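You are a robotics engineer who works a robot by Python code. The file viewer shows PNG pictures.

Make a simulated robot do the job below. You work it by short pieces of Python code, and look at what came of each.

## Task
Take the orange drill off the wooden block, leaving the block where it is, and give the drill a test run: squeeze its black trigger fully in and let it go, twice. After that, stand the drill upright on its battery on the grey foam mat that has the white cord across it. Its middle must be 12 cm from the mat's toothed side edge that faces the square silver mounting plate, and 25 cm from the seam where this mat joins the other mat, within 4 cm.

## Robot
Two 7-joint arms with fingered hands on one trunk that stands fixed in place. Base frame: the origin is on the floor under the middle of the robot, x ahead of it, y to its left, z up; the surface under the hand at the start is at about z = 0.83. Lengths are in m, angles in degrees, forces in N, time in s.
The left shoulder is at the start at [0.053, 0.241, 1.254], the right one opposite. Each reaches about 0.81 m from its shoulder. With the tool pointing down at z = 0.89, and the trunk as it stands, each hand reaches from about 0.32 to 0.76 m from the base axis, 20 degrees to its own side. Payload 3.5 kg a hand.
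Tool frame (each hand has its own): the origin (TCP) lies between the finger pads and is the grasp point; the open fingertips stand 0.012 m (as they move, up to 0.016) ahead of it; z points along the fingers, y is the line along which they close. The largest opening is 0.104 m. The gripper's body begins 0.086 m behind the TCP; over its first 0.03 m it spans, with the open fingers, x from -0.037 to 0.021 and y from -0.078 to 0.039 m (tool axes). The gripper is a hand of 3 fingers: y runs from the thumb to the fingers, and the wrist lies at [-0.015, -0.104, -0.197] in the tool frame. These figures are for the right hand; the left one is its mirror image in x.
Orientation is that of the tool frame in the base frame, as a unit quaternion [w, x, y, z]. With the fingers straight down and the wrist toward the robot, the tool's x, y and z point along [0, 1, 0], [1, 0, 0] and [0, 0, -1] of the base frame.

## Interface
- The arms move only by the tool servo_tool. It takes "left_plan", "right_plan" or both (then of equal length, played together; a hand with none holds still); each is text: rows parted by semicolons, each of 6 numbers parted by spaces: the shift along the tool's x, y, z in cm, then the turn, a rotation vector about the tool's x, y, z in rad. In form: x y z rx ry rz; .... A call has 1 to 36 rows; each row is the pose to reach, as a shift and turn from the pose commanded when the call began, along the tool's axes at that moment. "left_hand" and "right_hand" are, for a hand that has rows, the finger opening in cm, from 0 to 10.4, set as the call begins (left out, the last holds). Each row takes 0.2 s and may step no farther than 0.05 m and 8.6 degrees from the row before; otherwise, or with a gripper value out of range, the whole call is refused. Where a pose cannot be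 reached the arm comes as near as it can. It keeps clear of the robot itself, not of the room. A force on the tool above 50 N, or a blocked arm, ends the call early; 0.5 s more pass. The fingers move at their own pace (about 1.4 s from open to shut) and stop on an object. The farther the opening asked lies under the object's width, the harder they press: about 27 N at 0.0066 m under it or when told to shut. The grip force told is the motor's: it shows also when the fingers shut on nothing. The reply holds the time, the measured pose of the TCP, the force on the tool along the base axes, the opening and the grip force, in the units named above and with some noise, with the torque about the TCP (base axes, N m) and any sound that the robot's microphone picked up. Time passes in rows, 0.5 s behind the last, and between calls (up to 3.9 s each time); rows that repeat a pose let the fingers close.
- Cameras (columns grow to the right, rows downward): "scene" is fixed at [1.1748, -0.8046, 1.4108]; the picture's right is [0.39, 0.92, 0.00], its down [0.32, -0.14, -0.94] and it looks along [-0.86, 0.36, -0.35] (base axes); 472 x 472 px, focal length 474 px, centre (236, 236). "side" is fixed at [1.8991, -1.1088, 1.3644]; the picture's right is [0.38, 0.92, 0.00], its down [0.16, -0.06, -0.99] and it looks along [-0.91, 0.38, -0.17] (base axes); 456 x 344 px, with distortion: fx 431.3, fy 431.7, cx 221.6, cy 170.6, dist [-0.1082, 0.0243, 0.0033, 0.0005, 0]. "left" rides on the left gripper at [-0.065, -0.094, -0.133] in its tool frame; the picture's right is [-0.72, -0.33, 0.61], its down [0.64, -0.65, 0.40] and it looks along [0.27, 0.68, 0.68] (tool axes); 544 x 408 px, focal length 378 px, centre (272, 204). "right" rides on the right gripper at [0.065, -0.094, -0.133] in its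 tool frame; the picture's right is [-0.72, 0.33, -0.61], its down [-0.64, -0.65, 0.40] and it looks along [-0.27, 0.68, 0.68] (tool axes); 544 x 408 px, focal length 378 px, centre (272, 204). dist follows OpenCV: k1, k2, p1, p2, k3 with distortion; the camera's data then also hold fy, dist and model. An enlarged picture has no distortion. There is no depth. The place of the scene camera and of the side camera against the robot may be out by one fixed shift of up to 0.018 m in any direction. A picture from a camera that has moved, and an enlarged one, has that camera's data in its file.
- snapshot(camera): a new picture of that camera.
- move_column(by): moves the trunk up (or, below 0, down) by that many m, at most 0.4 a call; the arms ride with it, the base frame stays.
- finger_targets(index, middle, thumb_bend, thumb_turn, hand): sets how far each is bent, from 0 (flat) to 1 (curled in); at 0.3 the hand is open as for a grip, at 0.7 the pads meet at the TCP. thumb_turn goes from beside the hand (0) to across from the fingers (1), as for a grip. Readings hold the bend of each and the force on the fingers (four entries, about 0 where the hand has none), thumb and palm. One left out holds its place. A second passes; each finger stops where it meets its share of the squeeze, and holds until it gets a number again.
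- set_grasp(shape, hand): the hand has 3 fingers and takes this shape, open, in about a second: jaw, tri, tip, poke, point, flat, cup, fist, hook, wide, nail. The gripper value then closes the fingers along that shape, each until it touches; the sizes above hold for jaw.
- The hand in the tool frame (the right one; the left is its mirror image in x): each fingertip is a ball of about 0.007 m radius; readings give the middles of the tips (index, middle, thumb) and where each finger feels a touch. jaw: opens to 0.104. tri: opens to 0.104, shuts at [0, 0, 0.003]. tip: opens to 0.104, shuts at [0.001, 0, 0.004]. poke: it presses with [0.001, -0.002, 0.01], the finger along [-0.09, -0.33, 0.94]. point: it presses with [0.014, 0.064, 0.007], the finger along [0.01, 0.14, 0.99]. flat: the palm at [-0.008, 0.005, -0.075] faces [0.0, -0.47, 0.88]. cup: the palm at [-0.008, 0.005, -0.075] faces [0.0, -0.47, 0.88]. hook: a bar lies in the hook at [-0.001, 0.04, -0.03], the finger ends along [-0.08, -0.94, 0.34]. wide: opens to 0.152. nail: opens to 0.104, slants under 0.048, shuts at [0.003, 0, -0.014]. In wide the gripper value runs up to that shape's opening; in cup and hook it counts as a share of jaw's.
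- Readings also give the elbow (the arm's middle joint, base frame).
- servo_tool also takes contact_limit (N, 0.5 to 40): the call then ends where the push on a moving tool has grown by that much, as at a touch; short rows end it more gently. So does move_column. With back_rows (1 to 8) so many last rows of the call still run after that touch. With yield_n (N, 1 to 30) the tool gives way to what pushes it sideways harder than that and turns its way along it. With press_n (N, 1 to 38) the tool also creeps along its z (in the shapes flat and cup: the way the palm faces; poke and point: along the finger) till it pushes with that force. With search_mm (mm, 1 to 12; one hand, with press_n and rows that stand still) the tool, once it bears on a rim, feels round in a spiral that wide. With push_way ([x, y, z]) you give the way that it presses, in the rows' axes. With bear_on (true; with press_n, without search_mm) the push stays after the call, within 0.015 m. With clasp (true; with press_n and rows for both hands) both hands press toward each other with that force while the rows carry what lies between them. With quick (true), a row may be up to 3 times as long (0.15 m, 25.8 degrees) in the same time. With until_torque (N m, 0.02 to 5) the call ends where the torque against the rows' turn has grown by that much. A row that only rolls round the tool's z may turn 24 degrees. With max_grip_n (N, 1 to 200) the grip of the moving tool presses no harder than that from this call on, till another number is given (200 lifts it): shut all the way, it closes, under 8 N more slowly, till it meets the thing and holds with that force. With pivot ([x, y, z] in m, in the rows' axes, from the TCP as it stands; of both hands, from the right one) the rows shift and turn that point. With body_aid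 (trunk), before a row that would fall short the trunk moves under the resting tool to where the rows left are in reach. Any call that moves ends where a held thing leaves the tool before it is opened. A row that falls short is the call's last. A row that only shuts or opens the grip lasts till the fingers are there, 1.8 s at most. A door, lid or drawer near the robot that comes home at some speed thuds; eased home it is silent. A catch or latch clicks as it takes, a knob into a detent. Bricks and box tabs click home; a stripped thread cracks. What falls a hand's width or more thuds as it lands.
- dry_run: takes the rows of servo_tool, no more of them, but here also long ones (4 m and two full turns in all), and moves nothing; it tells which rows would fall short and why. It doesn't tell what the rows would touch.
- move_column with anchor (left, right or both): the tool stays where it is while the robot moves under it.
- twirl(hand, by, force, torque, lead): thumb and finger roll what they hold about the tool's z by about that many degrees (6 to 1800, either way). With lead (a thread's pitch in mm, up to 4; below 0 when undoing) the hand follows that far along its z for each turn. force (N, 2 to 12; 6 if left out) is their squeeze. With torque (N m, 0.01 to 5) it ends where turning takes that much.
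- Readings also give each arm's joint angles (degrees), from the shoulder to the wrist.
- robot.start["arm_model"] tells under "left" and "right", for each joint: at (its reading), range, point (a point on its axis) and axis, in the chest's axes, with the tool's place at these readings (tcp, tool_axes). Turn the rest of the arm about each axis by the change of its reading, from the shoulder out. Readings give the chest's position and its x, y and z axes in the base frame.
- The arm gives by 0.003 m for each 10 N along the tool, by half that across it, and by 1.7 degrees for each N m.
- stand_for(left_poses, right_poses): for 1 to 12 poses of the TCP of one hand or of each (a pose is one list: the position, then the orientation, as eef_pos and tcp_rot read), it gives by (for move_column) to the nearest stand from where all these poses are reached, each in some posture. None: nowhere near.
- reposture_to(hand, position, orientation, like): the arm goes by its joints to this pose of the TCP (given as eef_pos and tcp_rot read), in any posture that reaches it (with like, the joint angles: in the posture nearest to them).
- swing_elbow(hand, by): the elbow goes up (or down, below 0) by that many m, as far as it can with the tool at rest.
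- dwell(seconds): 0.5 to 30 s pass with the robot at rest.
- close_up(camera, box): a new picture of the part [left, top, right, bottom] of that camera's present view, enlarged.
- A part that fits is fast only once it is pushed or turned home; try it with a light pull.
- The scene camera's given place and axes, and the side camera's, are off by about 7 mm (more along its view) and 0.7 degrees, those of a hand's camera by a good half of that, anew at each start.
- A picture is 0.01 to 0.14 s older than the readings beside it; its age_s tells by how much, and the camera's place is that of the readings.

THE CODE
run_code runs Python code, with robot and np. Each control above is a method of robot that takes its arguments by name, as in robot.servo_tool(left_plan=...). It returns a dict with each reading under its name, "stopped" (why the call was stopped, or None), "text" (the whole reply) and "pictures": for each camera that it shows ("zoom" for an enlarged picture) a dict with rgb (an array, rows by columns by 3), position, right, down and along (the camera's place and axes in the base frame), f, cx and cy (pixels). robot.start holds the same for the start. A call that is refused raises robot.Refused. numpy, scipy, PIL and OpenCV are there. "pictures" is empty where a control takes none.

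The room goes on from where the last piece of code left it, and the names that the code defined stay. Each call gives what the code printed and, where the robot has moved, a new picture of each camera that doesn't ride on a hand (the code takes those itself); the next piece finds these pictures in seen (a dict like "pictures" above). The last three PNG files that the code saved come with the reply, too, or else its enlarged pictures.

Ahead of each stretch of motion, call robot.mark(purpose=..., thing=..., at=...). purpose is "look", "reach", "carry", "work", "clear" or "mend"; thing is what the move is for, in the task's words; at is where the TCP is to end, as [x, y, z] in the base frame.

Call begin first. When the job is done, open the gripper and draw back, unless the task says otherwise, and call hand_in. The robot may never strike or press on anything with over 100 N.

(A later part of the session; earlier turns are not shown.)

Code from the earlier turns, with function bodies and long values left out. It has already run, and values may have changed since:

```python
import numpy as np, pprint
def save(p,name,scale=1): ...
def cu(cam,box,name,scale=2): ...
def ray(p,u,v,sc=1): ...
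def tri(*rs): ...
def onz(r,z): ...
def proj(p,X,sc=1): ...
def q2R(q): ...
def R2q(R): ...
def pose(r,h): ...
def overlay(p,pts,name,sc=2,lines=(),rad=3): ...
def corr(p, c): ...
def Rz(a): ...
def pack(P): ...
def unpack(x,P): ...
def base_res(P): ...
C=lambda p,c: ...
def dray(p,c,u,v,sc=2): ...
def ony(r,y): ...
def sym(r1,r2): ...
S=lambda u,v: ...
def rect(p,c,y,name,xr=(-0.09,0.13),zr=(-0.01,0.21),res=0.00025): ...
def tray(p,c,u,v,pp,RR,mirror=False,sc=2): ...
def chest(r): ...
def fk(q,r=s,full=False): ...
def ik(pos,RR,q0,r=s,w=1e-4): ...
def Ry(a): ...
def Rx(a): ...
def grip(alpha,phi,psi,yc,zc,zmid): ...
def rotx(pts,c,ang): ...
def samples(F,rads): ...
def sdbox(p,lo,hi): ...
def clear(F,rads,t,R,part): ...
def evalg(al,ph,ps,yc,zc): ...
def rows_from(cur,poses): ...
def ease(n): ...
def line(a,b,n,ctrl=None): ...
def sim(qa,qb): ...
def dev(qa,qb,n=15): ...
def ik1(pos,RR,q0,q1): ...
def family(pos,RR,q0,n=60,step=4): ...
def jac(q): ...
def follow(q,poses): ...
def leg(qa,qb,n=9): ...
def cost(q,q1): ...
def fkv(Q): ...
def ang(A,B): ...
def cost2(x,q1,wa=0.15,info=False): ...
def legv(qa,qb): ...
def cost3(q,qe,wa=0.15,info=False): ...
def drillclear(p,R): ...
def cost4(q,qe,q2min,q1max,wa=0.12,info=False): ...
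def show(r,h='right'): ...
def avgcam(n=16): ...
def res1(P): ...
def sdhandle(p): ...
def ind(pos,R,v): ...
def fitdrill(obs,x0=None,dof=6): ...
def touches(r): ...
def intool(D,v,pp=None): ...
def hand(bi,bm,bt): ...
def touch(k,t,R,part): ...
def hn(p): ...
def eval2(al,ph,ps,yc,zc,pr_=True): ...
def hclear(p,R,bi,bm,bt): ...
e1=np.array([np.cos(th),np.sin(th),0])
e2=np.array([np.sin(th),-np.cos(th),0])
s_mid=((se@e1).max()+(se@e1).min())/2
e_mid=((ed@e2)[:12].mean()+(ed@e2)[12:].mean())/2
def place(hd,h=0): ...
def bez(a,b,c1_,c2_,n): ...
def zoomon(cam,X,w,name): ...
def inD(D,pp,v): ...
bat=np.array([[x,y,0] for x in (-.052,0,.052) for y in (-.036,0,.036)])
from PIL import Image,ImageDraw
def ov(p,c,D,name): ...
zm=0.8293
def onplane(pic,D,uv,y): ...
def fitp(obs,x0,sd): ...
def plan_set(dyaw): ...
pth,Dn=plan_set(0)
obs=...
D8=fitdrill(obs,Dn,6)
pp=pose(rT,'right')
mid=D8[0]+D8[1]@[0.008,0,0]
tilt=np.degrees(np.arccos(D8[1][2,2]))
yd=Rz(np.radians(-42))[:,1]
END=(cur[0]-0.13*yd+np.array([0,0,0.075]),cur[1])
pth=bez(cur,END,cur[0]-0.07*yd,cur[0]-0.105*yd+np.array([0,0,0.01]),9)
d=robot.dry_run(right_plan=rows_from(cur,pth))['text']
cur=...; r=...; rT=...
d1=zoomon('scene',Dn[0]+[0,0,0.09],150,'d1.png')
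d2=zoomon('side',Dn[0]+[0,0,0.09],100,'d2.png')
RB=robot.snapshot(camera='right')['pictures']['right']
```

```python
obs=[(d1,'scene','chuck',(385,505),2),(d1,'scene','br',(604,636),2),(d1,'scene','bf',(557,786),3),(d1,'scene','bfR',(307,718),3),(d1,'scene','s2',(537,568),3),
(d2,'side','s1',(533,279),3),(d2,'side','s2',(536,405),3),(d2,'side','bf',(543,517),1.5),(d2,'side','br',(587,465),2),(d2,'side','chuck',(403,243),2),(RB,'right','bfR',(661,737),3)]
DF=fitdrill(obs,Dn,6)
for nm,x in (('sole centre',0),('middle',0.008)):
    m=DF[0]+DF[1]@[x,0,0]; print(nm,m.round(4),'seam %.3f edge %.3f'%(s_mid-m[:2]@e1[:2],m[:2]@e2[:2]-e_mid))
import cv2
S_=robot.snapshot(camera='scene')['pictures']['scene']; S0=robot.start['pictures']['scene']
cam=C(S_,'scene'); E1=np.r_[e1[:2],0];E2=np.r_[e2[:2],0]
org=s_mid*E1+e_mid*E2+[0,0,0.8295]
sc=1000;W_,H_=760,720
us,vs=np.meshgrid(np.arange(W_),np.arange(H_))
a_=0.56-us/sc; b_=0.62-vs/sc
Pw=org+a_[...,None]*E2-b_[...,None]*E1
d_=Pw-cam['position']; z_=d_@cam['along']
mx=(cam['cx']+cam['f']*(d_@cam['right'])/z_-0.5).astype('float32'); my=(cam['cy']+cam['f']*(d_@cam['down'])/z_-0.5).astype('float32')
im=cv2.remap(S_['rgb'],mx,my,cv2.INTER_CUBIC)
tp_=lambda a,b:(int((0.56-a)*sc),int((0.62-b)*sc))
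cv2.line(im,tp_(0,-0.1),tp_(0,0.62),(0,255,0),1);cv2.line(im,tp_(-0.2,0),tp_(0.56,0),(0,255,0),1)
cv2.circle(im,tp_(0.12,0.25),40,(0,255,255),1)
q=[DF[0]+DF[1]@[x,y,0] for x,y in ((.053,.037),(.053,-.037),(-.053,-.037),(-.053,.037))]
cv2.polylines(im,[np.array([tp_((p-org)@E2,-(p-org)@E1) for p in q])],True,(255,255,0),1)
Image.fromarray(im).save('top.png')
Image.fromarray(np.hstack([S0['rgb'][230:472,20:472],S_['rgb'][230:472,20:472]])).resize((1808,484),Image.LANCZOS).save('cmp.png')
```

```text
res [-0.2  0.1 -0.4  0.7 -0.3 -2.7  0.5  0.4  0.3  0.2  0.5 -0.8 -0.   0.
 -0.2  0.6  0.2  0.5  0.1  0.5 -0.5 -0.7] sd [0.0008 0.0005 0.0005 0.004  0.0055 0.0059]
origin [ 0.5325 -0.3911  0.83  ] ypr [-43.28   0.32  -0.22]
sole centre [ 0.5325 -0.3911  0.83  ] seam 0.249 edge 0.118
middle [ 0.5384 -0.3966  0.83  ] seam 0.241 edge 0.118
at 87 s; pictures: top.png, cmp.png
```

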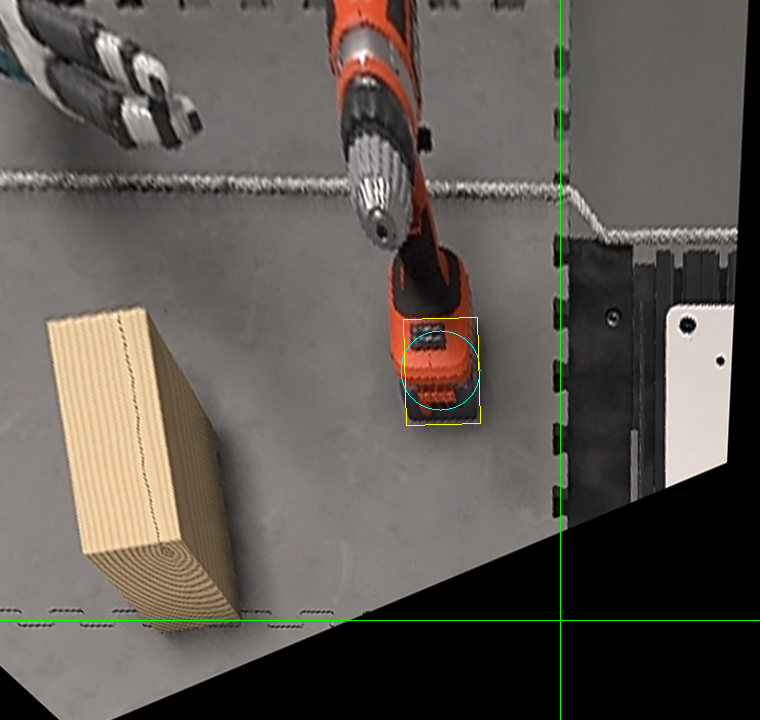

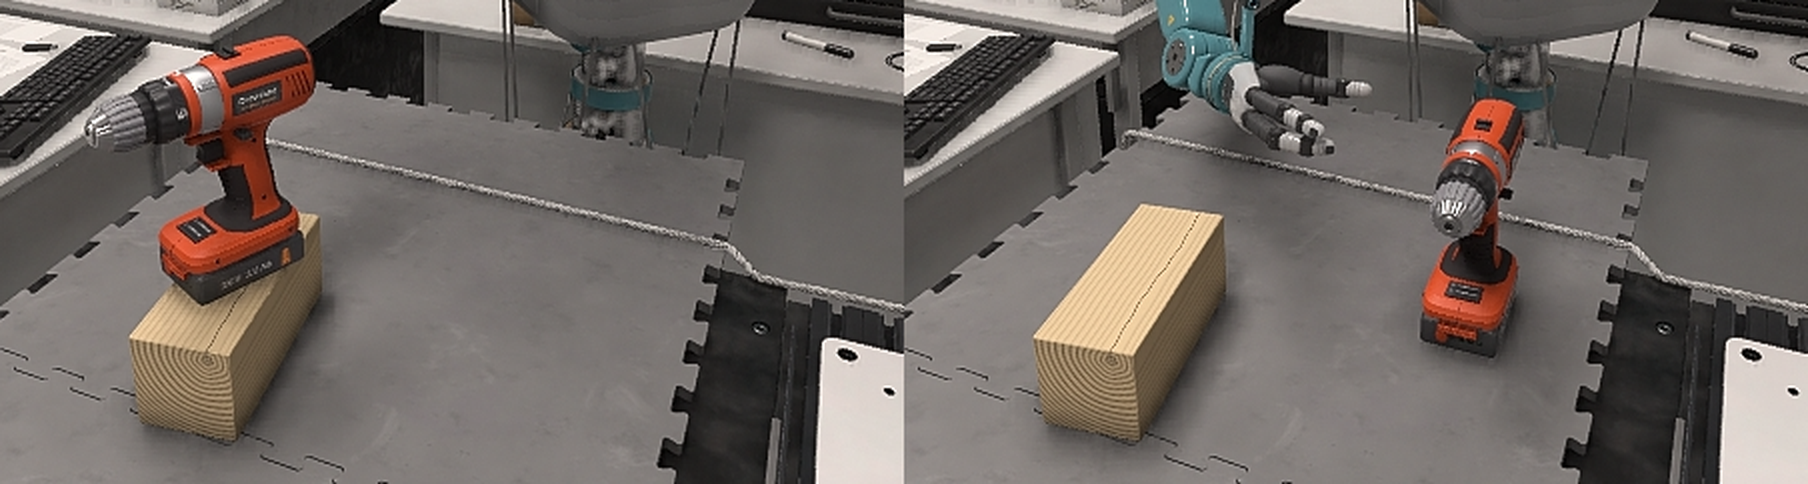

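Request:
hand_in()

```text
Handed in.
```

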